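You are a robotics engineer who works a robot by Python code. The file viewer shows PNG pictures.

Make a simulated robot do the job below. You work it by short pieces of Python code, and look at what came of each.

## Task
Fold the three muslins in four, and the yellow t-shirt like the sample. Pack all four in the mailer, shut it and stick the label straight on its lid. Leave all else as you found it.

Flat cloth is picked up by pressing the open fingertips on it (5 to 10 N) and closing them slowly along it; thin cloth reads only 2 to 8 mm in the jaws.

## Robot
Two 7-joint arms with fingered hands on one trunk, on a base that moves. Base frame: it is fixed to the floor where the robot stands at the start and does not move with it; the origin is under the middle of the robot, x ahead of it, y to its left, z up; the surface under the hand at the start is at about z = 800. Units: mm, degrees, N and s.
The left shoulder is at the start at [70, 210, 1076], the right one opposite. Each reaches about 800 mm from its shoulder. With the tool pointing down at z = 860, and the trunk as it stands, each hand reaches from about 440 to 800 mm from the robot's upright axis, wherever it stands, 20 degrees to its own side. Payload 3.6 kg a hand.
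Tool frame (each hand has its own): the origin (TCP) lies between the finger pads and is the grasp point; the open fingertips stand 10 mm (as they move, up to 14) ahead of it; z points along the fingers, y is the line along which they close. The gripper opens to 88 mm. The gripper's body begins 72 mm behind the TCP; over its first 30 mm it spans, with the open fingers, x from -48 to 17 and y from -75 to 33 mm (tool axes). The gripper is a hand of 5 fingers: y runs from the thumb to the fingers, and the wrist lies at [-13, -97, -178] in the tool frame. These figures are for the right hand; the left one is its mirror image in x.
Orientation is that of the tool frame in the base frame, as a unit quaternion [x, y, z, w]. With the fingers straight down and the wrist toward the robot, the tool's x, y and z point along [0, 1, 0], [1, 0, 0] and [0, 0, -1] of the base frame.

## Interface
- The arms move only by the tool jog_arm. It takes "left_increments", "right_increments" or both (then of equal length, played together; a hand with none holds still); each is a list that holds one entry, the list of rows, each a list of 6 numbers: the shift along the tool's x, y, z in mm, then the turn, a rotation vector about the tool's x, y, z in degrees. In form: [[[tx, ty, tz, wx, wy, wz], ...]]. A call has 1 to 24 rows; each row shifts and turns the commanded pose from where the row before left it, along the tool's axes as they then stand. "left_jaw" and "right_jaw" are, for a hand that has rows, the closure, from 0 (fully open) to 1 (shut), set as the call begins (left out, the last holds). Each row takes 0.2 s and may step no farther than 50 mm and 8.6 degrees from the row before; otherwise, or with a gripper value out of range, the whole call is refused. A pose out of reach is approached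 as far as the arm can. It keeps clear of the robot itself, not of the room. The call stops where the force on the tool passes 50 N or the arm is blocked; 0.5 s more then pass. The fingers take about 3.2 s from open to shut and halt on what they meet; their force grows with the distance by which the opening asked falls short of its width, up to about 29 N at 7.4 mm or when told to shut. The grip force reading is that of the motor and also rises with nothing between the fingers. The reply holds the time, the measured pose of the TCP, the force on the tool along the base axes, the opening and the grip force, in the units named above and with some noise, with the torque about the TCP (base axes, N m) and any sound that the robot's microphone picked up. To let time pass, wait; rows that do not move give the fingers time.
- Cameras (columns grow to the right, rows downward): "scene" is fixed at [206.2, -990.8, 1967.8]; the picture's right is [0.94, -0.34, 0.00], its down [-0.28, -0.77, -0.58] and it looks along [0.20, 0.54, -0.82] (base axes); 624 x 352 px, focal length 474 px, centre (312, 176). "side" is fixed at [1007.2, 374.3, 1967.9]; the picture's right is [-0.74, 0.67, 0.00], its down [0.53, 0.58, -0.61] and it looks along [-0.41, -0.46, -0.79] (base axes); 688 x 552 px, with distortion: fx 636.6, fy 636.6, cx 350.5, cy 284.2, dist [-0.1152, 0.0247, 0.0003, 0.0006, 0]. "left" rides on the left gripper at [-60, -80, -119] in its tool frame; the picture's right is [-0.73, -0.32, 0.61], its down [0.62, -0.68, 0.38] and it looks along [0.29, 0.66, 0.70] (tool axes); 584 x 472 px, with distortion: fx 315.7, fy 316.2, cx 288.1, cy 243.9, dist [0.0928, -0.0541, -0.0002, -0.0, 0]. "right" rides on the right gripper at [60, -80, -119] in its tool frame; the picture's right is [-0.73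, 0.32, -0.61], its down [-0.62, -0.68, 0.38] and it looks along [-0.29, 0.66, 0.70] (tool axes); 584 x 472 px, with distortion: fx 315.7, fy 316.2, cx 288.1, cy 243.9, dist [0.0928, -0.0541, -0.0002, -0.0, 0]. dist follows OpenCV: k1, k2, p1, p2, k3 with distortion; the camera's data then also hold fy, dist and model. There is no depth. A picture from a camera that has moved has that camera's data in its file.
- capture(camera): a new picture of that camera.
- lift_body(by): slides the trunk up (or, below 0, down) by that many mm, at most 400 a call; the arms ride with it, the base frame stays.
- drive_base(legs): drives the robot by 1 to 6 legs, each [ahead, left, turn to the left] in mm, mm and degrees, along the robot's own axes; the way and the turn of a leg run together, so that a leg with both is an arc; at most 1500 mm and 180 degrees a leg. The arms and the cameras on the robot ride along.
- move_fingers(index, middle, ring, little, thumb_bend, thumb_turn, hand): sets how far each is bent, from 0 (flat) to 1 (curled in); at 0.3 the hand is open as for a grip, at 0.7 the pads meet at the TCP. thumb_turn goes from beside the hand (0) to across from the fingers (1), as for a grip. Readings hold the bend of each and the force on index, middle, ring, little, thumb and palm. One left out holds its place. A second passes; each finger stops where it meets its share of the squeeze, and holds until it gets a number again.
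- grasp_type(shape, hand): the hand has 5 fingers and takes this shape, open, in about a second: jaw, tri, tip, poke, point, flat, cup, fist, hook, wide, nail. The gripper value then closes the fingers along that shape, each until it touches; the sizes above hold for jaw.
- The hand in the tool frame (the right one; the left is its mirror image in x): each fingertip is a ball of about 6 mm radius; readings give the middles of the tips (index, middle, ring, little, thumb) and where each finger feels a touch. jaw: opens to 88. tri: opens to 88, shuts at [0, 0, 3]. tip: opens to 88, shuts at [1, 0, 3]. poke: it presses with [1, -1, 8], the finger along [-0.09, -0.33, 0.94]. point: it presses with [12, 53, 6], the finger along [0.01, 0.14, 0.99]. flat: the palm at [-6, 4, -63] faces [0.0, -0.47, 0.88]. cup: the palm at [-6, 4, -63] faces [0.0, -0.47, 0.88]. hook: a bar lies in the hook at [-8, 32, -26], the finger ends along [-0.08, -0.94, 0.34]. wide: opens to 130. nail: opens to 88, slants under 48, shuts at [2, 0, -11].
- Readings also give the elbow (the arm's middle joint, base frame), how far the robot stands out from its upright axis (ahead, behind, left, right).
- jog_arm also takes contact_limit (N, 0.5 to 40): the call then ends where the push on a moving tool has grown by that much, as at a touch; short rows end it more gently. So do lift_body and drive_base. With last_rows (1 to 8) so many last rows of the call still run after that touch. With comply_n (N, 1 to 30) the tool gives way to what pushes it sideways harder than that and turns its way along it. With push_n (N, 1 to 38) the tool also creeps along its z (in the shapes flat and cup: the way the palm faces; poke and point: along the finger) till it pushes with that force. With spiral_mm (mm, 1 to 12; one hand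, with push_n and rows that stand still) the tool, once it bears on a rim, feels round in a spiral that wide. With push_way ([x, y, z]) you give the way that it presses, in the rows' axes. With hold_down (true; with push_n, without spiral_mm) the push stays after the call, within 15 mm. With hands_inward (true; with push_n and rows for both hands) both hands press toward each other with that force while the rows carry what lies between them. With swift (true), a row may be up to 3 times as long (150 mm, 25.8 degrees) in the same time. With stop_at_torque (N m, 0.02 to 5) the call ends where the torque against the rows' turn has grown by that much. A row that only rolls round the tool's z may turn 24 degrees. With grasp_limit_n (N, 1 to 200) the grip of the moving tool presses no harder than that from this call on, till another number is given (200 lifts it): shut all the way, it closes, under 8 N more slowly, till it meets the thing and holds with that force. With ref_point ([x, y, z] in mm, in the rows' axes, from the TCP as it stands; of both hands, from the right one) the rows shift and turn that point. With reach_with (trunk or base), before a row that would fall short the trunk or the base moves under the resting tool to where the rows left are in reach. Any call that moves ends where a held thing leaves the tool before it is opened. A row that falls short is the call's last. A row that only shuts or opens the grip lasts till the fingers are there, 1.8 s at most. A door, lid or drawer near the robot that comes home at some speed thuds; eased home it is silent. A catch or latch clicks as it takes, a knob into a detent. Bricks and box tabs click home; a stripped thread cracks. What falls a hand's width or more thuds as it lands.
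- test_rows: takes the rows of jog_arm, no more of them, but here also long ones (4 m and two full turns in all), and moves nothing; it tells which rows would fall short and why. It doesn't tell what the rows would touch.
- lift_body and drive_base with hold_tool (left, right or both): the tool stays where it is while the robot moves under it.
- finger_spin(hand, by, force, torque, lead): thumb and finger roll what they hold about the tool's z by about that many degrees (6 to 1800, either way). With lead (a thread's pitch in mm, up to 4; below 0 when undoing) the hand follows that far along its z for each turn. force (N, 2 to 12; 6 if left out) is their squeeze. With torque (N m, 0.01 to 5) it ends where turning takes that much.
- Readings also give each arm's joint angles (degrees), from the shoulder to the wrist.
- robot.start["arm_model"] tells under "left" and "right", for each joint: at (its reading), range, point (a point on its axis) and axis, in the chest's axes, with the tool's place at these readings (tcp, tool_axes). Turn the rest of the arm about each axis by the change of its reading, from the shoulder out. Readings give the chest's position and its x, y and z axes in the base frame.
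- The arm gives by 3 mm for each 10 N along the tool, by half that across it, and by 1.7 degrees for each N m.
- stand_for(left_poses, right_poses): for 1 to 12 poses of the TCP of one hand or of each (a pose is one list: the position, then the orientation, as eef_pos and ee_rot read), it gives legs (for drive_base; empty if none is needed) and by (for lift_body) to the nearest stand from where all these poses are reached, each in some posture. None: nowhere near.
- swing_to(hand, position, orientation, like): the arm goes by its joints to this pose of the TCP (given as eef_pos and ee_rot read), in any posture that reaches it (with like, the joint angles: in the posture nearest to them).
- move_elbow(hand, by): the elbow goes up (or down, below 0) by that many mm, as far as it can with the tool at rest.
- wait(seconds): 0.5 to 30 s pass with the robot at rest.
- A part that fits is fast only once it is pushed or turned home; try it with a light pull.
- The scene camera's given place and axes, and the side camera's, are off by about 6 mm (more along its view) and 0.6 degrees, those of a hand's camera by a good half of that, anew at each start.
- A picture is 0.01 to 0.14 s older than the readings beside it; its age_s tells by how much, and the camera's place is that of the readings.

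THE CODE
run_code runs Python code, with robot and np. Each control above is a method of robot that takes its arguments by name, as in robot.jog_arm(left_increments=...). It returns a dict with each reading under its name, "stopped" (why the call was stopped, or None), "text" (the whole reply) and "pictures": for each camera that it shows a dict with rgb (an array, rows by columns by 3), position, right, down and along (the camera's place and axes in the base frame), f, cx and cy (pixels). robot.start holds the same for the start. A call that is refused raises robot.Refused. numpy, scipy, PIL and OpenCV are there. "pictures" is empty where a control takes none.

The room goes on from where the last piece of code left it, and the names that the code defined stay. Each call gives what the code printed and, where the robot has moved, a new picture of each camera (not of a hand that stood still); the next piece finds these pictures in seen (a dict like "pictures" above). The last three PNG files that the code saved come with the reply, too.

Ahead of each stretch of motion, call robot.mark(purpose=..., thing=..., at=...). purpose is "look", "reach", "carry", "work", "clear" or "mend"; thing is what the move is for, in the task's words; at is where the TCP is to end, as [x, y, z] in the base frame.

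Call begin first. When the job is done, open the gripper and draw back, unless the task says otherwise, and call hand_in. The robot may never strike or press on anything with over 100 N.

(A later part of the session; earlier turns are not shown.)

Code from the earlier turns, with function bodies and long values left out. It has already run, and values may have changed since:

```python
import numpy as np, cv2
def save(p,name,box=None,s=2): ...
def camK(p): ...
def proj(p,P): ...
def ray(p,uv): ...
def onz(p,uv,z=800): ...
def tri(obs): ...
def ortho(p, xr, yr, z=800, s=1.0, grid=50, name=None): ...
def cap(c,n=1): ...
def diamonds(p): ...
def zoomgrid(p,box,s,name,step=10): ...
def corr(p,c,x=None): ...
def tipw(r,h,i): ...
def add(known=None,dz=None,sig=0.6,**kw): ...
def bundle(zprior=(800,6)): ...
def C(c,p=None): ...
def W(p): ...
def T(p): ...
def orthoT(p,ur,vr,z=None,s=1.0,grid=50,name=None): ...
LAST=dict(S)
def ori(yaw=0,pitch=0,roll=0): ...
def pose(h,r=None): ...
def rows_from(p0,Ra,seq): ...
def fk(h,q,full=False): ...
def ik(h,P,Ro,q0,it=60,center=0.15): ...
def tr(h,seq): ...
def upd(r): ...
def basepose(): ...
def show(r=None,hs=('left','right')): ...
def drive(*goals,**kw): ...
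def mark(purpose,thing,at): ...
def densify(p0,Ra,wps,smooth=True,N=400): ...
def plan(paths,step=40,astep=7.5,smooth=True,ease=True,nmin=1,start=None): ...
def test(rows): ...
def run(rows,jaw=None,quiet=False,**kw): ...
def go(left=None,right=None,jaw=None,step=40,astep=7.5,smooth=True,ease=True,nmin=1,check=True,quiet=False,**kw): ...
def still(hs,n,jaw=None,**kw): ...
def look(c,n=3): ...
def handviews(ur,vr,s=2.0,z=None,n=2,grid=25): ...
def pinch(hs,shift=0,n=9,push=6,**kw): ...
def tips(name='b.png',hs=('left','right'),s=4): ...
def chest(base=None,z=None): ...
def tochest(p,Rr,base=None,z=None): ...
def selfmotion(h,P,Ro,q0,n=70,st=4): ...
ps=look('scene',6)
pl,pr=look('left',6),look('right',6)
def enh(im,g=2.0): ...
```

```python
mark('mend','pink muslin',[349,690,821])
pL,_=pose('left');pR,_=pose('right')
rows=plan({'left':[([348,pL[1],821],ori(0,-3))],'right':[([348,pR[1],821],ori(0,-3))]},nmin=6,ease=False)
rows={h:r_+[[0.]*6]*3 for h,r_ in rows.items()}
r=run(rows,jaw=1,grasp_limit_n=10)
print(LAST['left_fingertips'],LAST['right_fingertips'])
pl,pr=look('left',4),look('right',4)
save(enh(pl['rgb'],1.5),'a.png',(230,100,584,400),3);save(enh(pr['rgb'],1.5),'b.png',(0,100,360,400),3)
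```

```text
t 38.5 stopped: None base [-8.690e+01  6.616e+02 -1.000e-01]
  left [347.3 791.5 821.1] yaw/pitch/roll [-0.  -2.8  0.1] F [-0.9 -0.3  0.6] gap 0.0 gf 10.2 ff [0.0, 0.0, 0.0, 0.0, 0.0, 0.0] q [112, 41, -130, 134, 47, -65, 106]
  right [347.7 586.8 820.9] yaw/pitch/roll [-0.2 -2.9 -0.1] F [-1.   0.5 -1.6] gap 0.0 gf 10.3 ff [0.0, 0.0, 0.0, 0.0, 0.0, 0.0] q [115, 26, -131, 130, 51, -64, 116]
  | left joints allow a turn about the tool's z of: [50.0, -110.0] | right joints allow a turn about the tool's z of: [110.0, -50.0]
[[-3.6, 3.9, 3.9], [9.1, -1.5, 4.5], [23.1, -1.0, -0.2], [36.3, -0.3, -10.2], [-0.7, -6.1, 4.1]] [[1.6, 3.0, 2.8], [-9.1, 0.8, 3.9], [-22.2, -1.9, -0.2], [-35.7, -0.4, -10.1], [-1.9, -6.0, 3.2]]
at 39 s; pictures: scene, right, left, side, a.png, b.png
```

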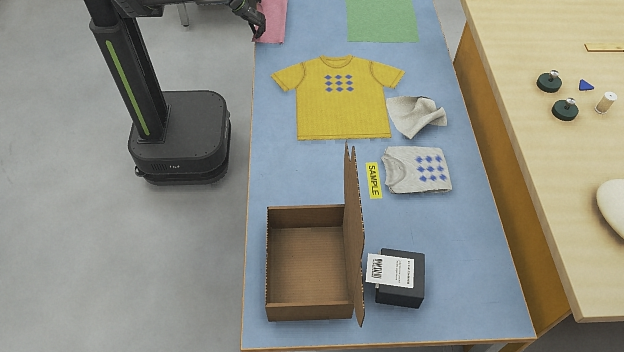

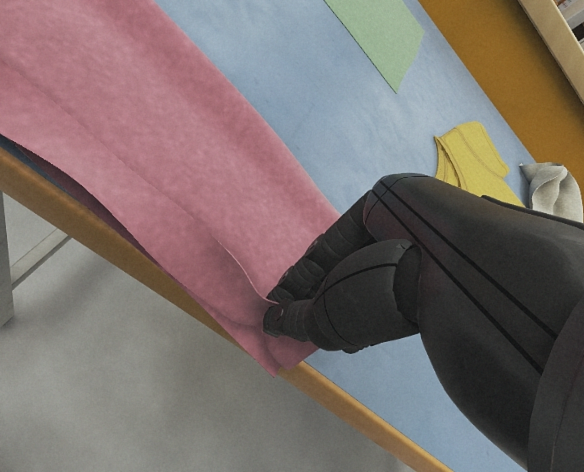

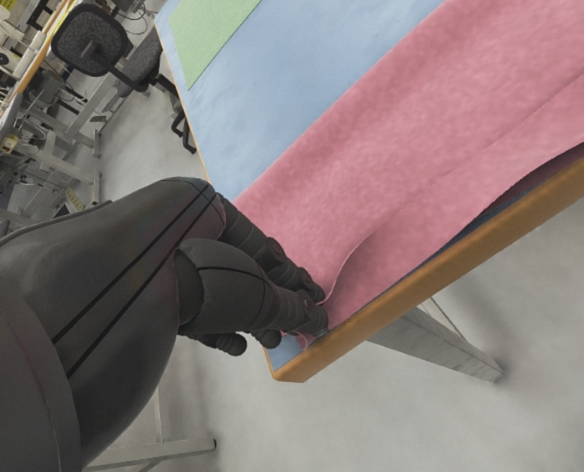

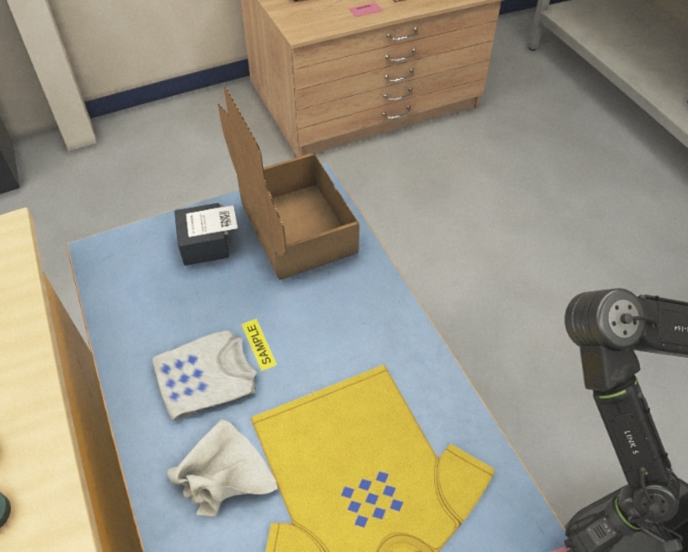

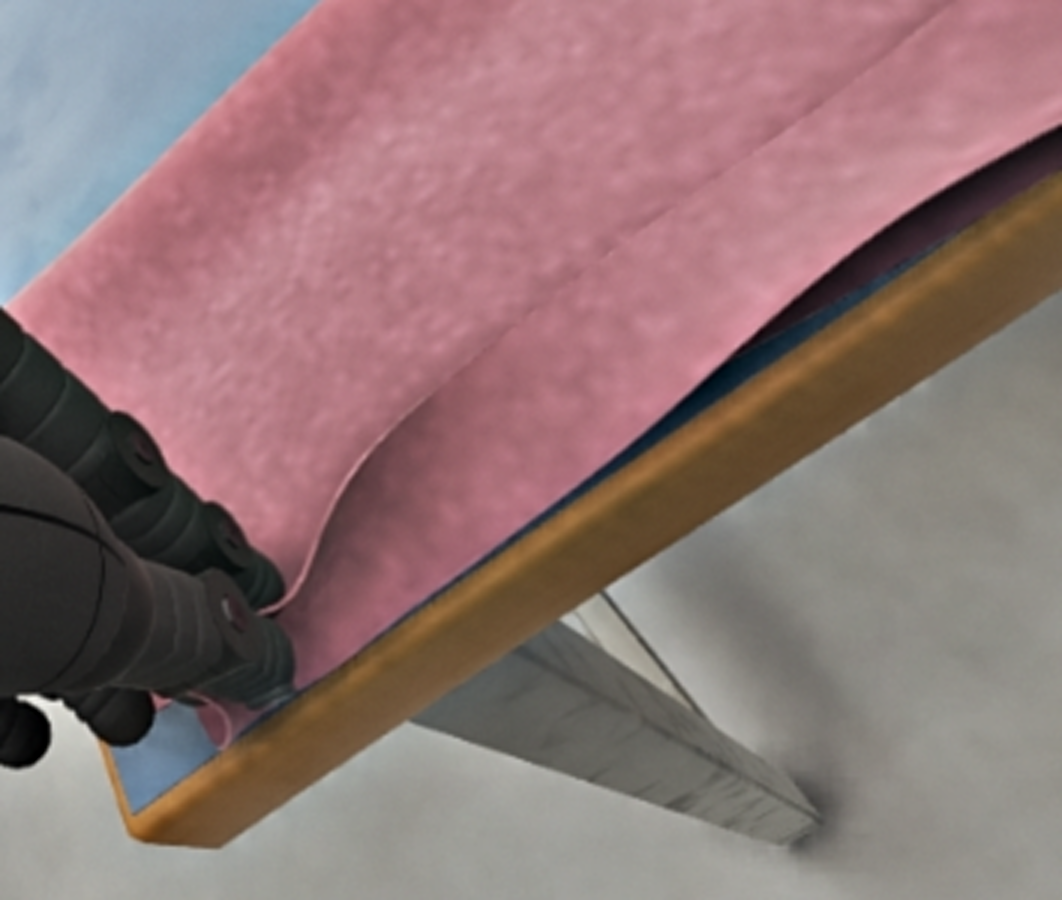

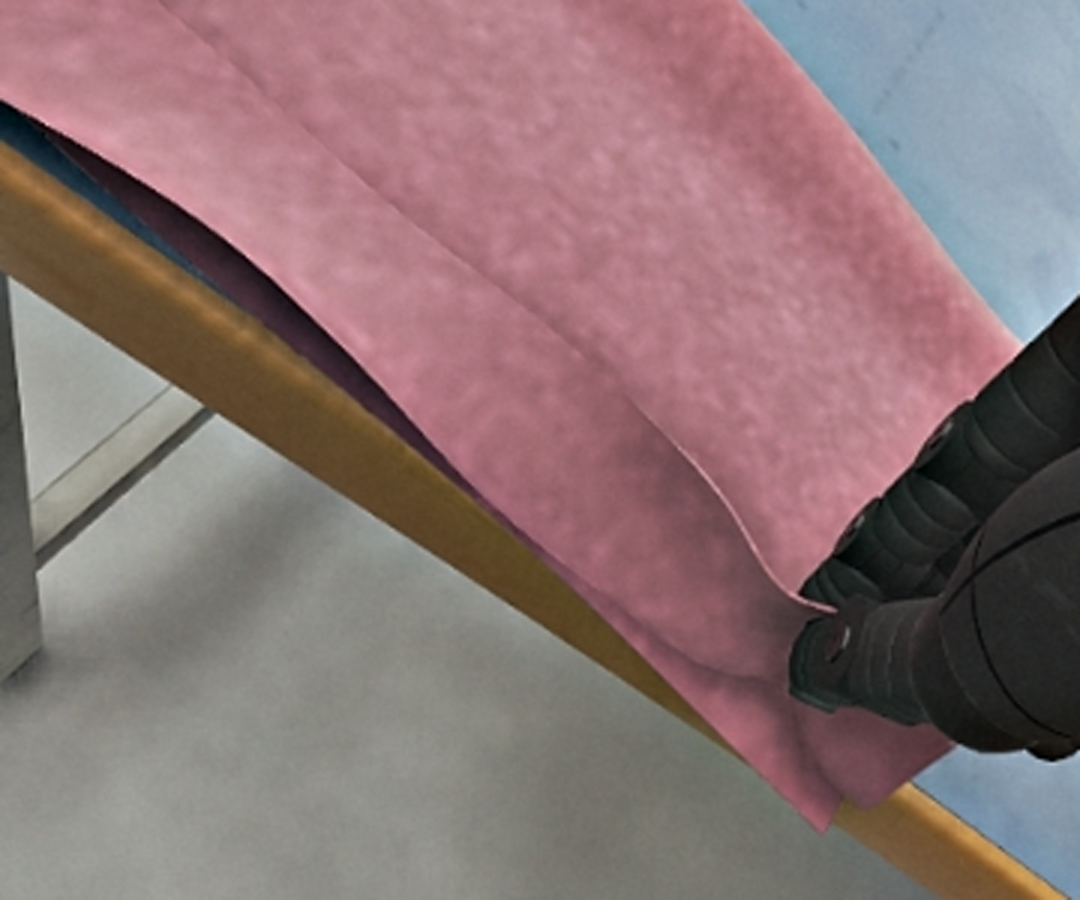

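```python
mark('mend','pink muslin',[598,672,900])
pts=[(362,850,0),(420,900,-4),(510,920,-12),(598,895,-18)]
r=go(left=[([u,793+dv,z],ori(0,0)) for u,z,dv in pts],right=[([u,585+dv,z],ori(0,0)) for u,z,dv in pts],step=20)
pl,pr=handviews((320,640),(500,840),2.2)
ps=look('scene',6);orthoT(ps,(320,700),(480,840),s=2,grid=25,name='c.png')
```

```text
t 43.6 stopped: None base [-8.690e+01  6.616e+02 -1.000e-01]
  left [598.5 775.3 894.9] yaw/pitch/roll [ 0.1 -0.2 -0.1] F [-0.4 -1.1  0.6] gap 0.0 gf 9.6 ff [0.1, 0.1, 0.0, 0.1, 0.0, 0.1] q [106, 21, -119, 71, 80, -50, 58]
  right [598.5 568.3 895.6] yaw/pitch/roll [ 0.4 -0.   0.2] F [-1.3  0.1  0.1] gap 0.0 gf 10.3 ff [0.1, 0.0, 0.0, 0.0, 0.0, 0.0] q [106, 18, -120, 70, 81, -50, 60]
  | left joints allow a turn about the tool's z of: [70.0, -60.0] | right joints allow a turn about the tool's z of: [60.0, -70.0]
at 45 s; pictures: scene, right, left, side, a.png, c.png
```

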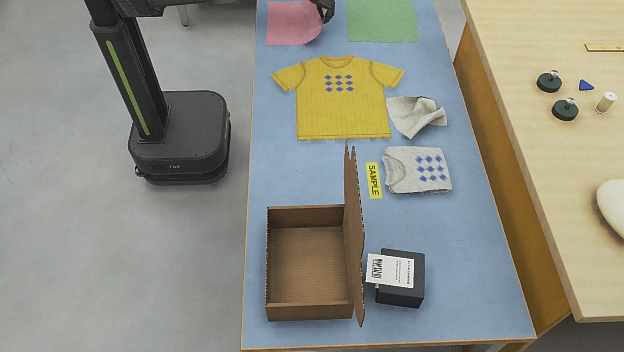

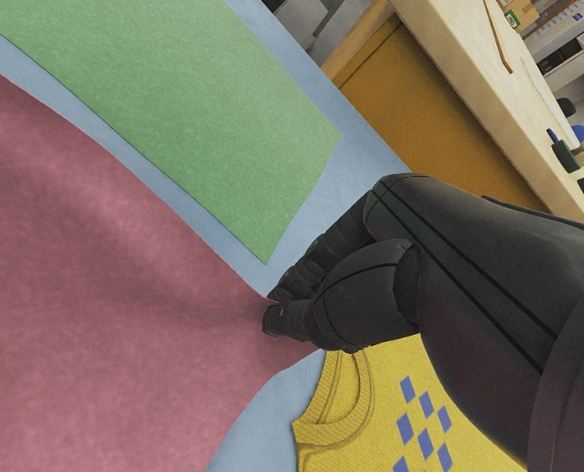

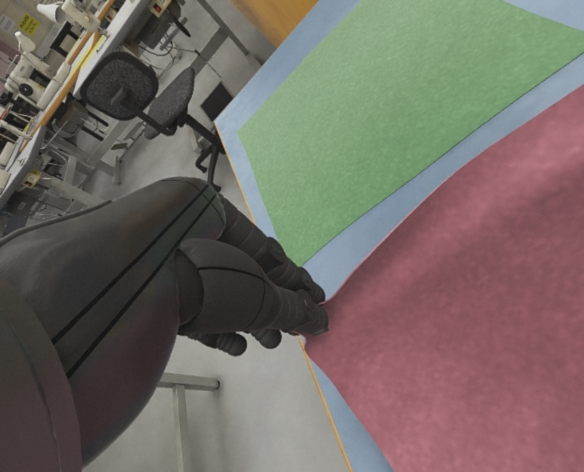

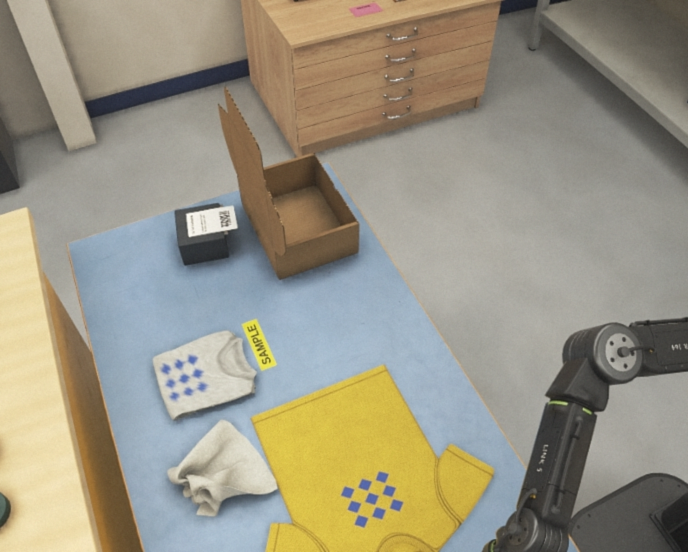

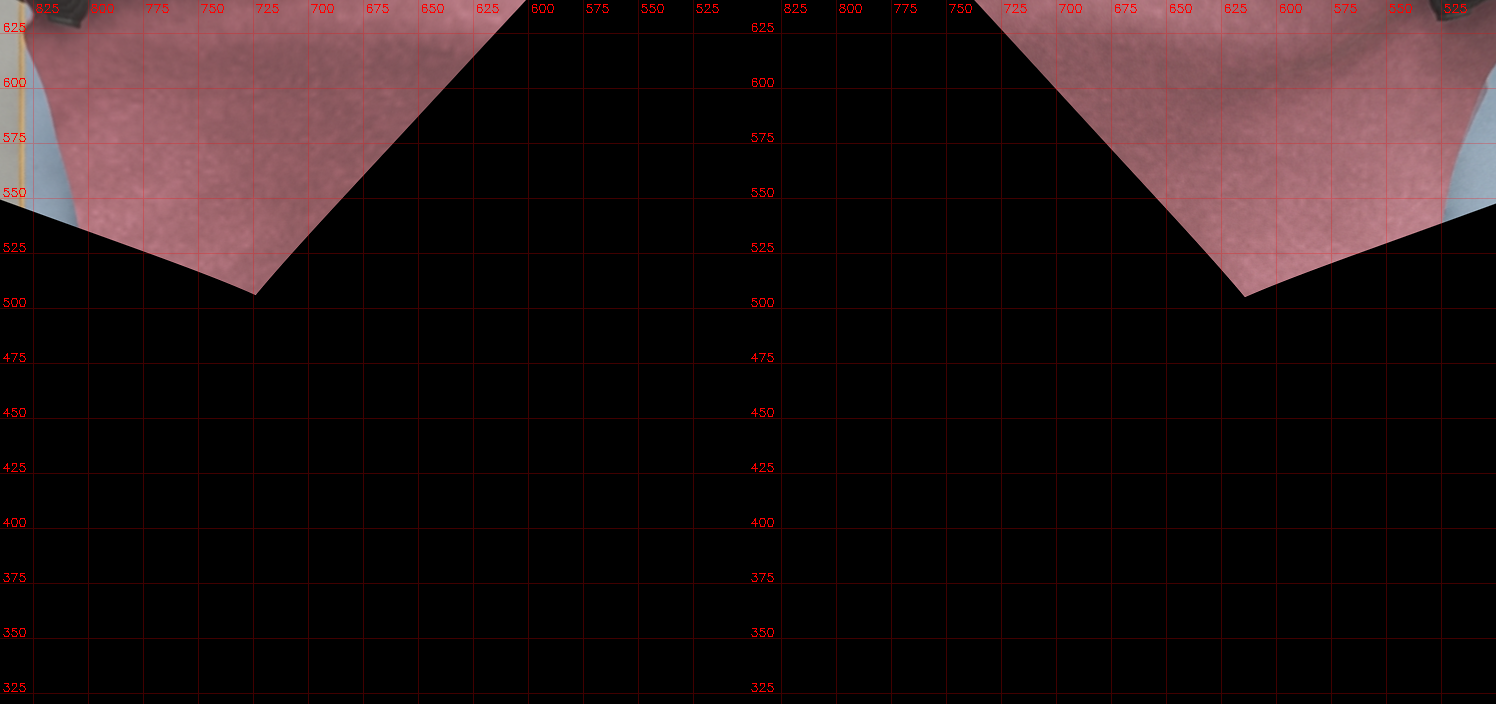

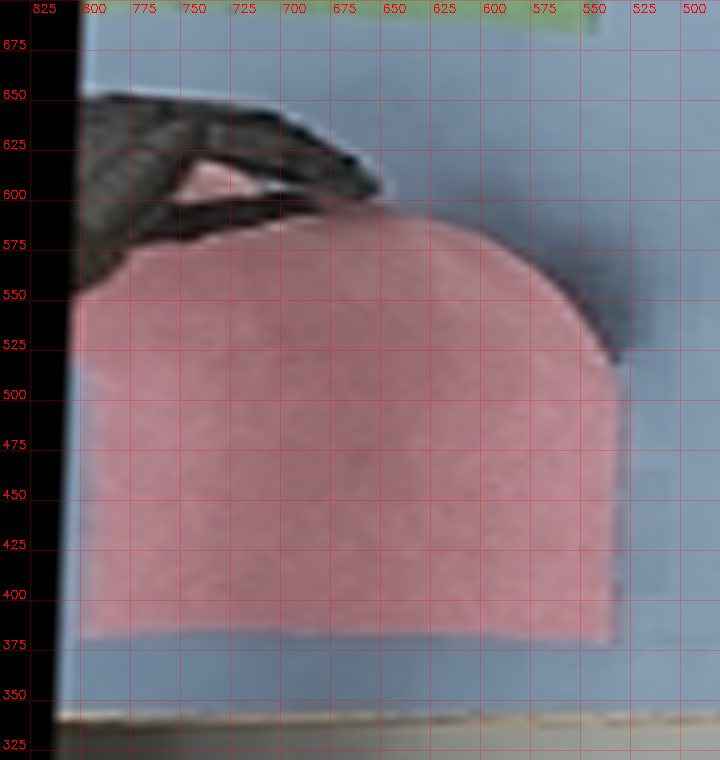

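```python
mark('work','pink muslin',[408,672,838])
arc=[(560,913,3),(510,915,7),(462,897,11),(426,866,14),(408,838,16)]
r=go(left=[([u,775,z],ori(0,p)) for u,z,p in arc],right=[([u,568,z],ori(0,p)) for u,z,p in arc],step=16)
pl,pr=handviews((320,600),(500,840),2.2)
ps=look('scene',6);orthoT(ps,(320,600),(480,840),s=2,grid=25,name='c.png')
```

```text
t 49.3 stopped: None base [-8.690e+01  6.616e+02 -1.000e-01]
  left [408.  775.1 837.3] yaw/pitch/roll [ 0.1 15.9 -0.3] F [ 0.2 -0.6  0.9] gap 0.0 gf 9.8 ff [0.0, 0.1, 0.1, 0.0, 0.0, 0.1] q [108, 36, -130, 130, 25, -72, 116]
  right [407.  568.2 837.6] yaw/pitch/roll [-0.2 16.1  0.2] F [-1.2  0.7  1.5] gap 0.0 gf 10.2 ff [0.0, 0.0, 0.0, 0.1, 0.0, 0.0] q [109, 31, -131, 129, 28, -73, 120]
  | left joints allow a turn about the tool's z of: [60.0, -60.0] | right joints allow a turn about the tool's z of: [60.0, -60.0]
at 51 s; pictures: scene, right, left, side, a.png, c.png
```

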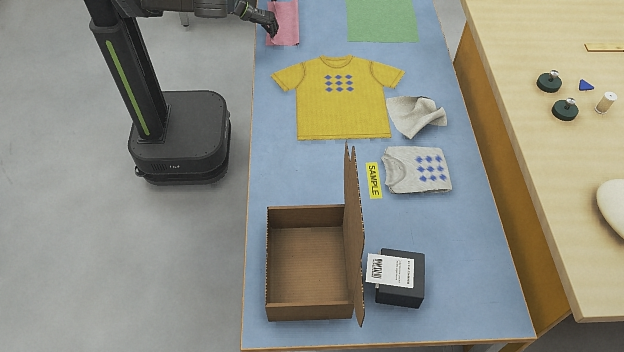

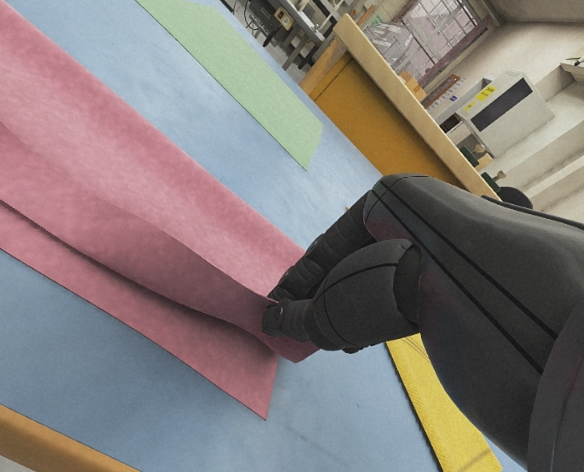

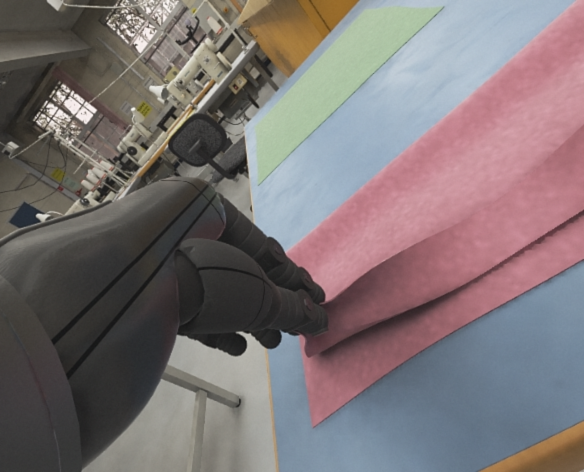

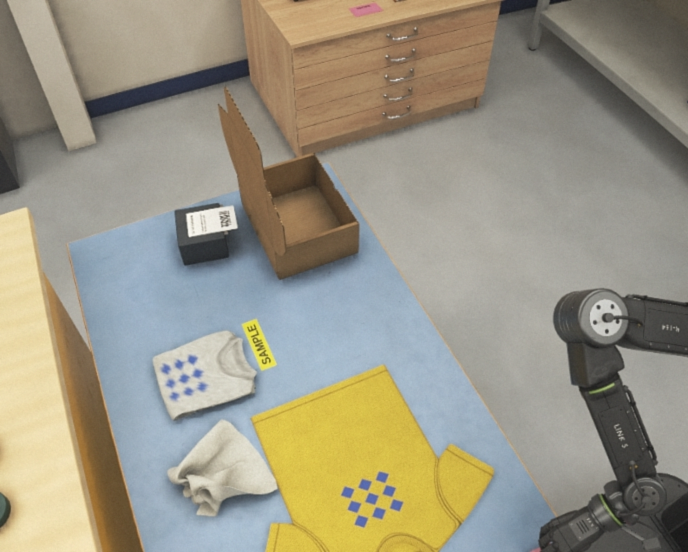

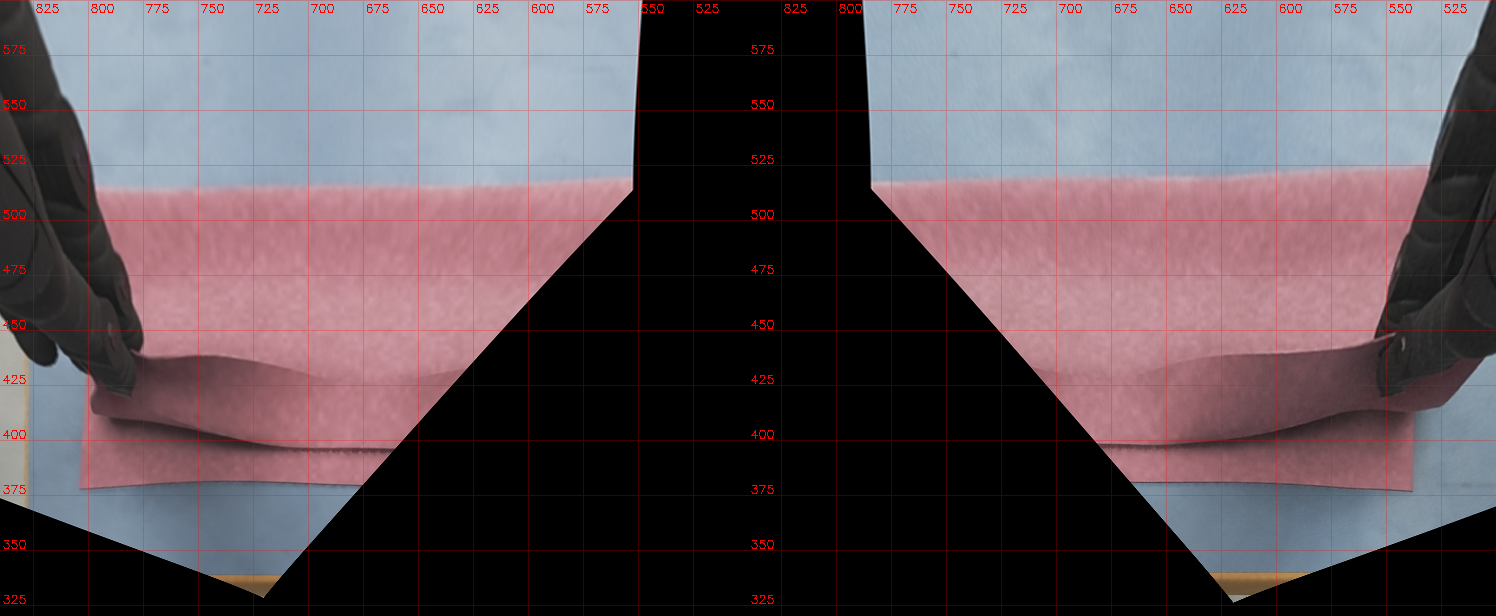

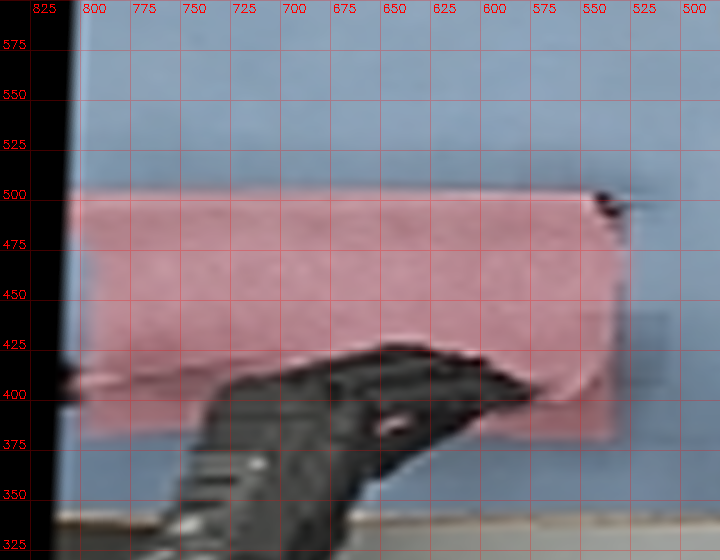

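```python
mark('work','pink muslin',[378,672,820])
r=go(left=[([392,778,828],ori(0,16)),([377,779,821],ori(0,16))],right=[([392,567,828],ori(0,16)),([377,566,821],ori(0,16))],step=8)
pl,pr=handviews((320,560),(500,840),2.2)
```

```text
t 53.1 stopped: None base [-8.690e+01  6.616e+02 -1.000e-01]
  left [377.3 778.8 821.4] yaw/pitch/roll [-0.2 16.4  0.3] F [ 0.1 -1.   0.9] gap 0.0 gf 10.1 ff [0.0, 0.0, 0.0, 0.1, 0.1, 0.0] q [104, 37, -131, 135, 20, -78, 119]
  right [377.4 565.3 820.8] yaw/pitch/roll [ 0.3 16.  -0.4] F [-0.6  0.8  1.2] gap 0.0 gf 10.2 ff [0.0, 0.1, 0.0, 0.0, 0.0, 0.0] q [107, 30, -133, 134, 23, -78, 124]
  | left joints allow a turn about the tool's z of: [60.0, -50.0] | right joints allow a turn about the tool's z of: [50.0, -70.0]
at 54 s; pictures: scene, right, left, side, a.png
```

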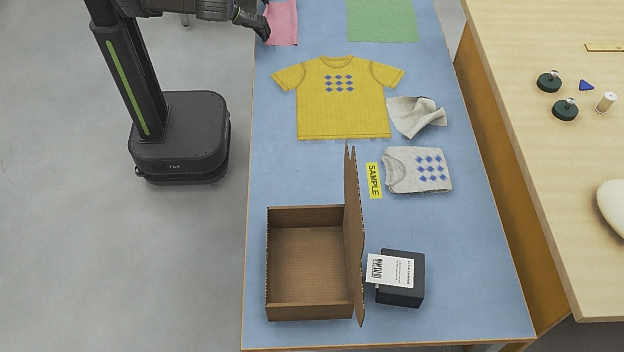

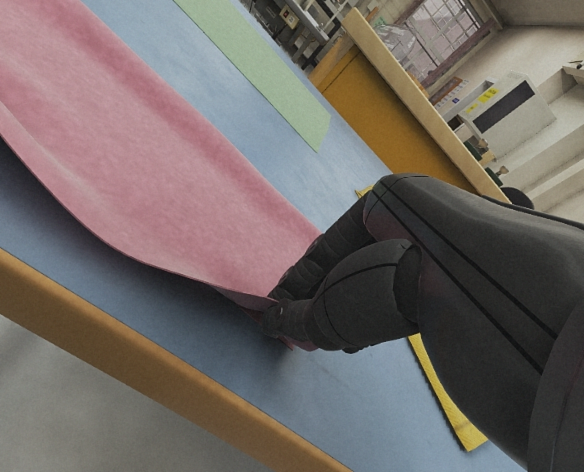

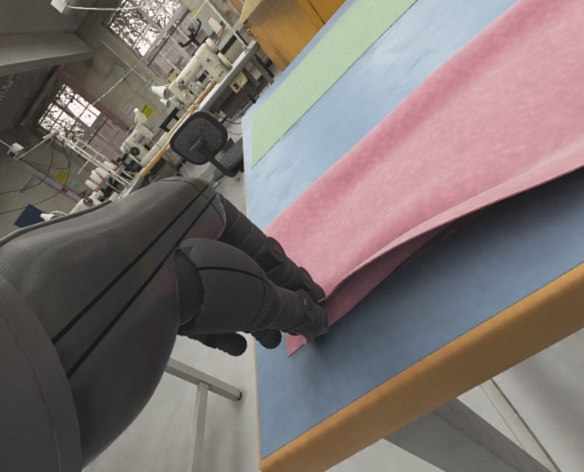

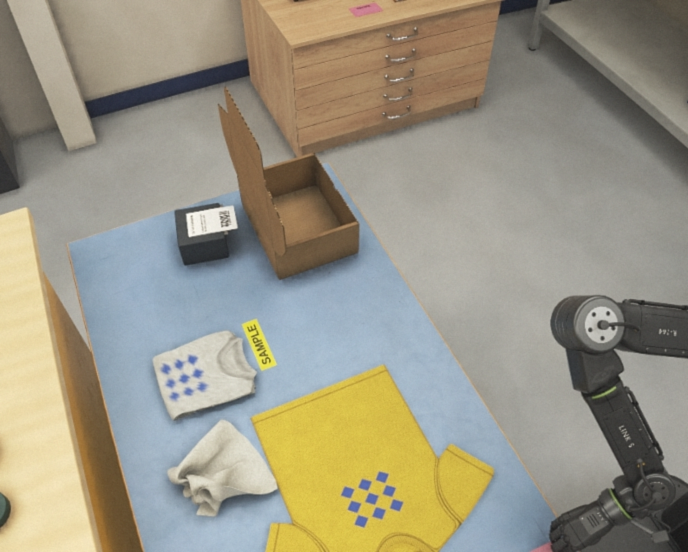

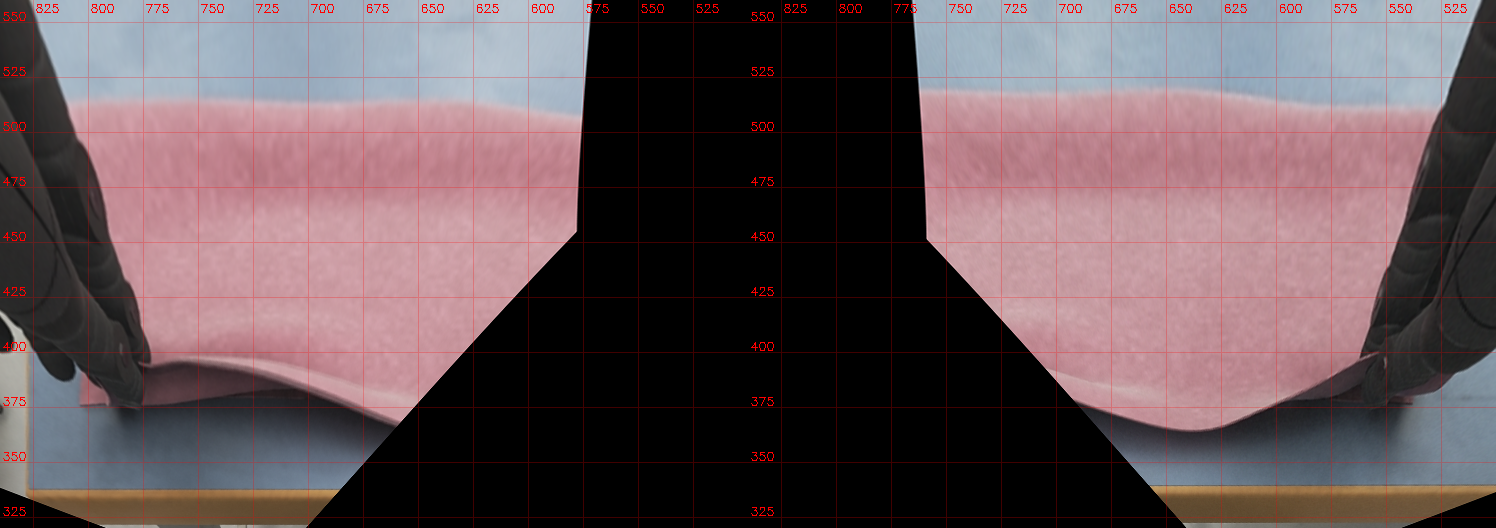

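```python
mark('clear','pink muslin',[372,672,826])
r=go(left=[([371,779,825],ori(0,14))],right=[([371,566,825],ori(0,14))],jaw=0.75,nmin=4,ease=False,quiet=True)
mark('reach','pink muslin',[442,540,860])
r=go(left=[([368,790,870],ori(0,8)),([345,870,960],ori(0,0))],right=[([375,560,868],ori(15,8)),([442,540,865],ori(90,0))],jaw=0.78)
pl,pr=handviews((320,560),(500,840),2.2)
ps=look('scene',6);orthoT(ps,(320,600),(480,840),s=2,grid=25,name='c.png')
```

```text
t 58.6 stopped: None base [-8.690e+01  6.616e+02 -1.000e-01]
  left [344.8 870.1 960.8] yaw/pitch/roll [0.2 0.2 0.1] F [-0.2 -0.4 -0.1] gap 20.6 gf 0.0 ff [0.0, 0.0, 0.1, 0.0, 0.1, 0.0] q [138, 63, -128, 138, 71, -68, 78]
  right [441.8 540.6 865.4] yaw/pitch/roll [90.1  0.1  0.2] F [-1.2  0.2 -0.3] gap 17.8 gf 0.1 ff [0.0, 0.0, 0.1, 0.0, 0.0, 0.0] q [98, 43, -107, 88, 128, -55, -59]
  | left joints allow a turn about the tool's z of: [130.0, -80.0] | right joints allow a turn about the tool's z of: [40.0, -40.0]
at 59 s; pictures: scene, right, left, side, a.png, c.png
```

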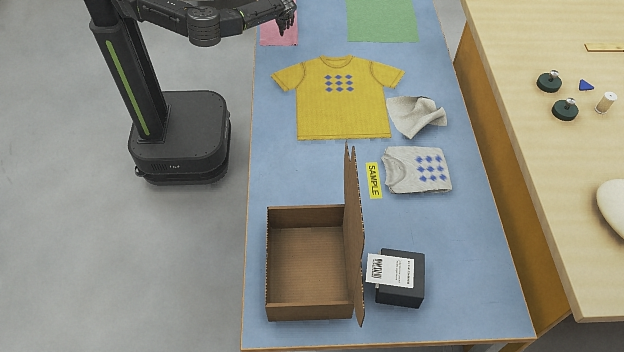

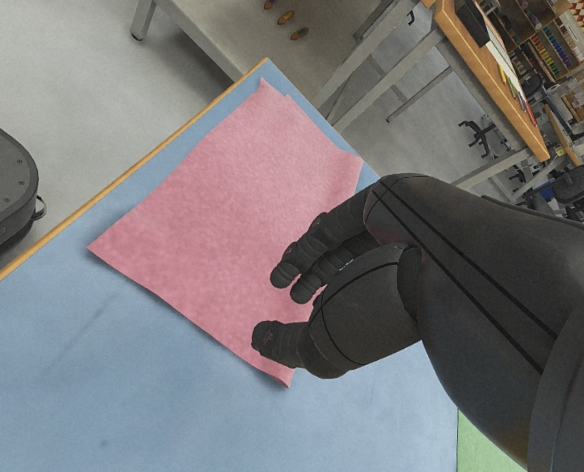

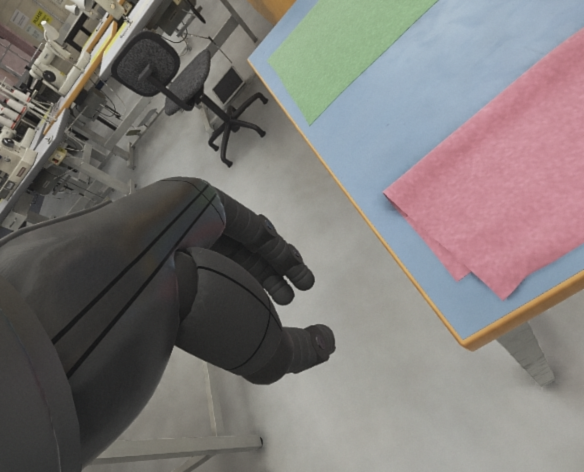

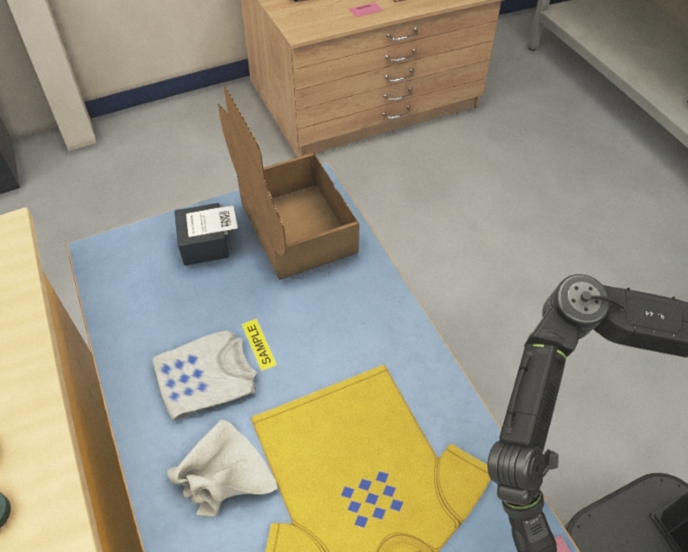

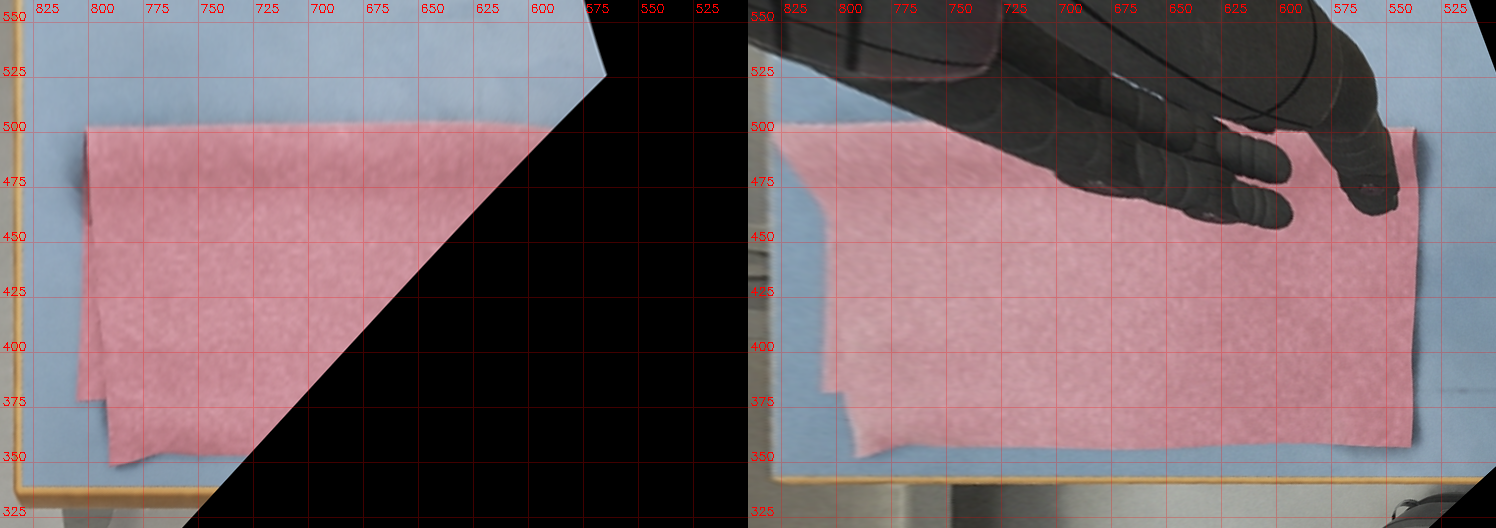

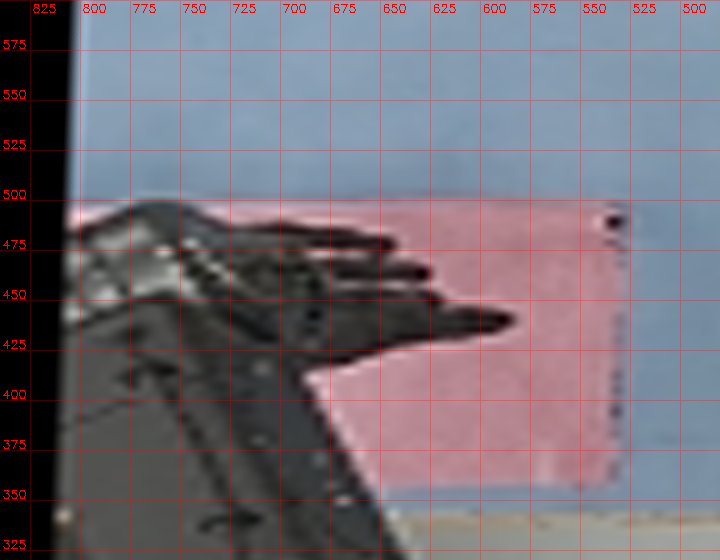

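```python
mark('mend','pink muslin',[372,664,811])
r=go(left=[([366,785,860],ori(0,1.5)),([371,770,815],ori(0,1.5))],right=[([385,556,860],ori(12,1.5)),([374,560,815],ori(0,1.5))],jaw=0.78,quiet=True)
r=still(['left','right'],5,push_n=8)
print(LAST['left_fingertips'],LAST['right_fingertips'])
tips('a.png')
```

```text
t 63.2 stopped: None base [-8.690e+01  6.616e+02 -1.000e-01]
  left [370.4 769.8 810.1] yaw/pitch/roll [-0.2  1.3  0.3] F [0.  0.3 9.8] gap 20.6 gf 0.0 ff [0.0, 0.1, 0.2, 0.1, 4.4, 0.0] q [108, 35, -129, 129, 41, -66, 110]
  right [374.4 559.8 811.2] yaw/pitch/roll [-0.   1.9  0.2] F [-0.6 -0.8  8.5] gap 19.2 gf 0.1 ff [0.0, 0.0, 0.1, 0.0, 0.0, 0.1] q [100, 39, -119, 128, 40, -72, 104]
  | left joints allow a turn about the tool's z of: [50.0, -100.0] | right joints allow a turn about the tool's z of: [100.0, -60.0]
[[-4.8, 14.4, 2.7], [9.0, 14.2, 3.2], [23.6, 16.4, 0.1], [36.8, 18.3, -10.1], [0.1, -17.0, 2.4]] [[5.4, 14.7, 3.3], [-9.4, 16.5, 3.2], [-22.9, 15.4, 0.3], [-36.1, 17.8, -10.5], [-0.1, -16.0, 2.3]]
at 63 s; pictures: scene, right, left, side, a.png
```

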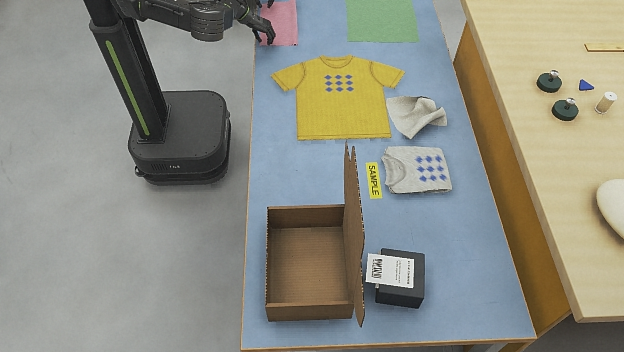

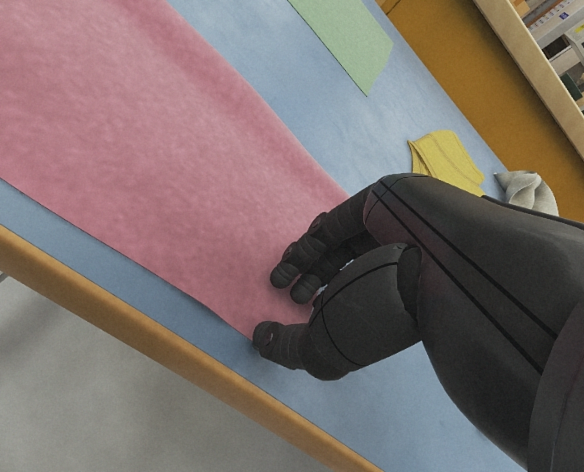

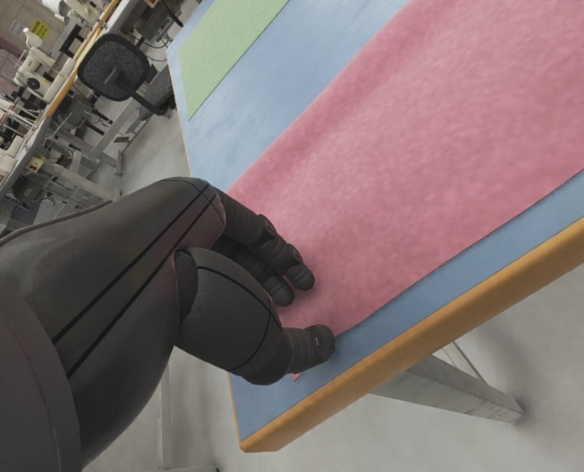

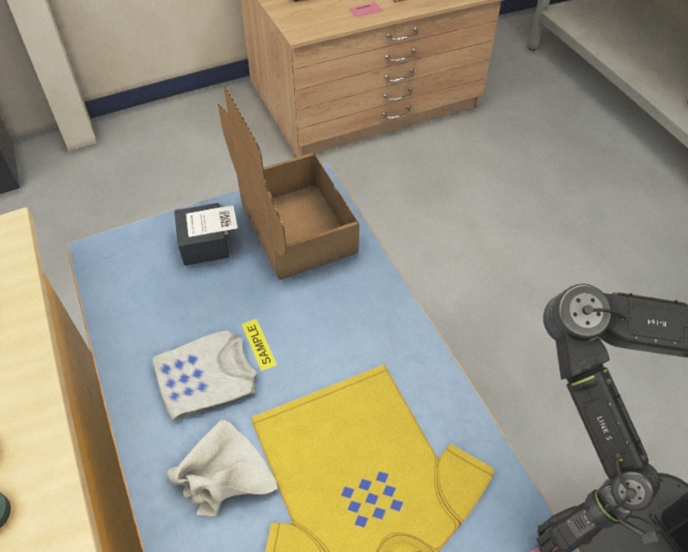

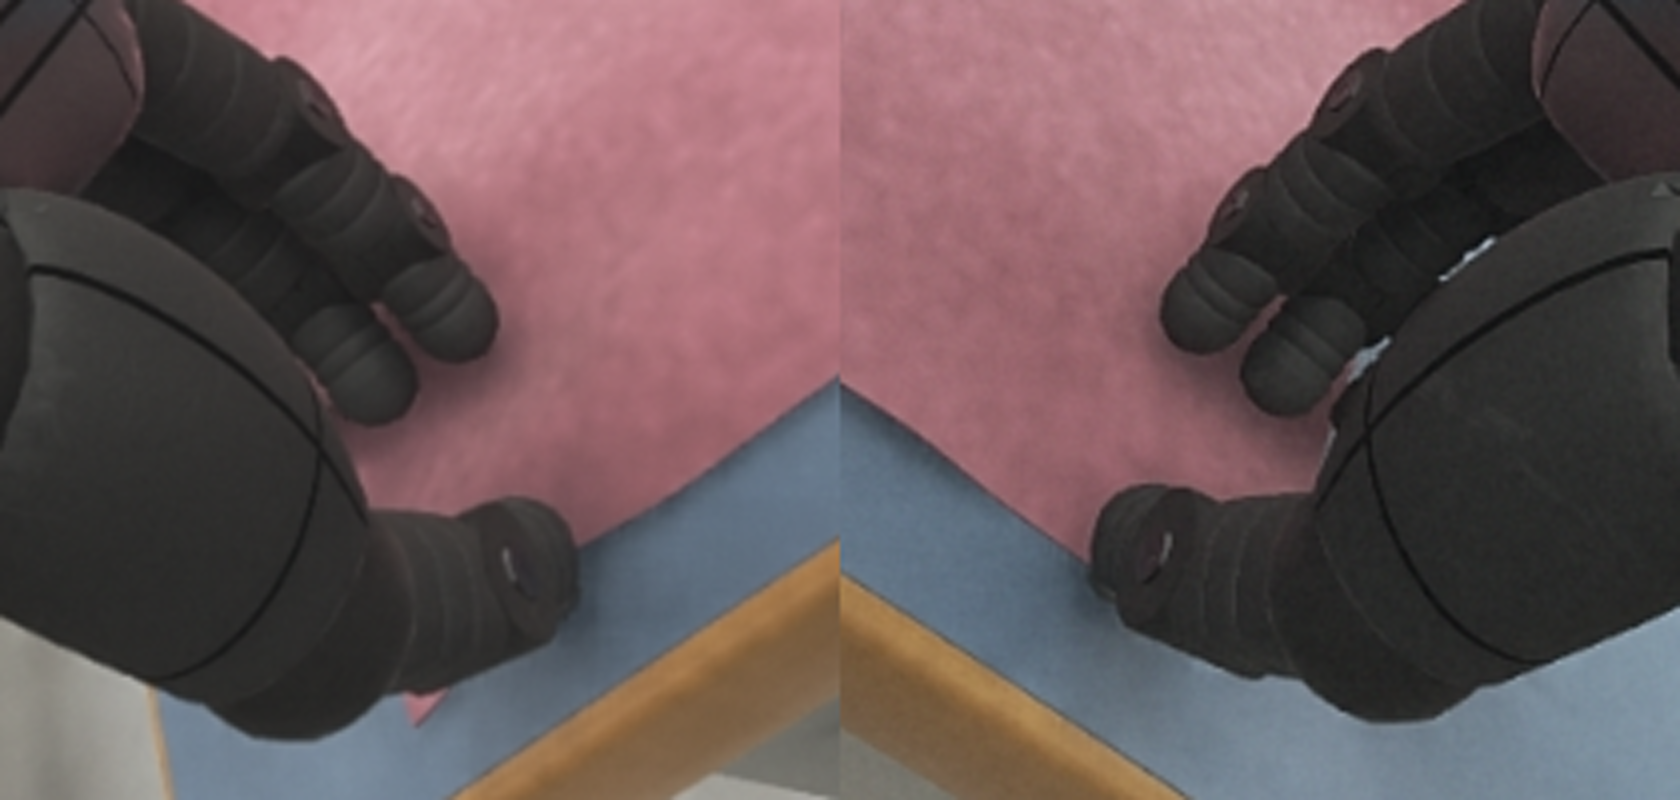

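```python
def pinch(hs,shift=0,n=7,push=8,k=4,**kw):
    rows={h:[[0,(shift[h] if isinstance(shift,dict) else shift)/k if i<k else 0,0,0,0,0] for i in range(n)] for h in hs}
    return run(rows,jaw=1,push_n=push,grasp_limit_n=10,**kw)
r=pinch(['left','right'],10)
print(LAST['left_fingertips'],LAST['right_fingertips'])
tips('a.png')
```

```text
t 65.2 stopped: None base [-8.680e+01  6.616e+02 -1.000e-01]
  left [380.4 769.3 810.5] yaw/pitch/roll [-0.2  1.1  0.2] F [-0.8 -1.6  6. ] gap 0.0 gf 9.8 ff [0.1, 0.0, 0.0, 0.0, 0.1, 0.0] q [108, 35, -128, 127, 42, -65, 109]
  right [384.5 559.5 811.4] yaw/pitch/roll [-0.   1.7  0.2] F [-2.6  1.5  6.5] gap 0.0 gf 10.1 ff [0.0, 0.0, 0.0, 0.1, 0.0, 0.1] q [100, 38, -119, 126, 41, -71, 103]
  | left joints allow a turn about the tool's z of: [50.0, -110.0] | right joints allow a turn about the tool's z of: [110.0, -60.0]
[[-1.3, 2.0, 3.0], [9.0, -1.8, 3.0], [23.3, -0.8, 0.4], [36.1, 0.7, -10.9], [1.0, -3.7, 3.4]] [[7.5, -1.4, 1.9], [-8.8, 0.6, 2.1], [-22.9, -1.3, 0.7], [-35.3, 1.0, -9.5], [0.8, -3.5, 3.1]]
at 66 s; pictures: scene, right, left, side, a.png
```

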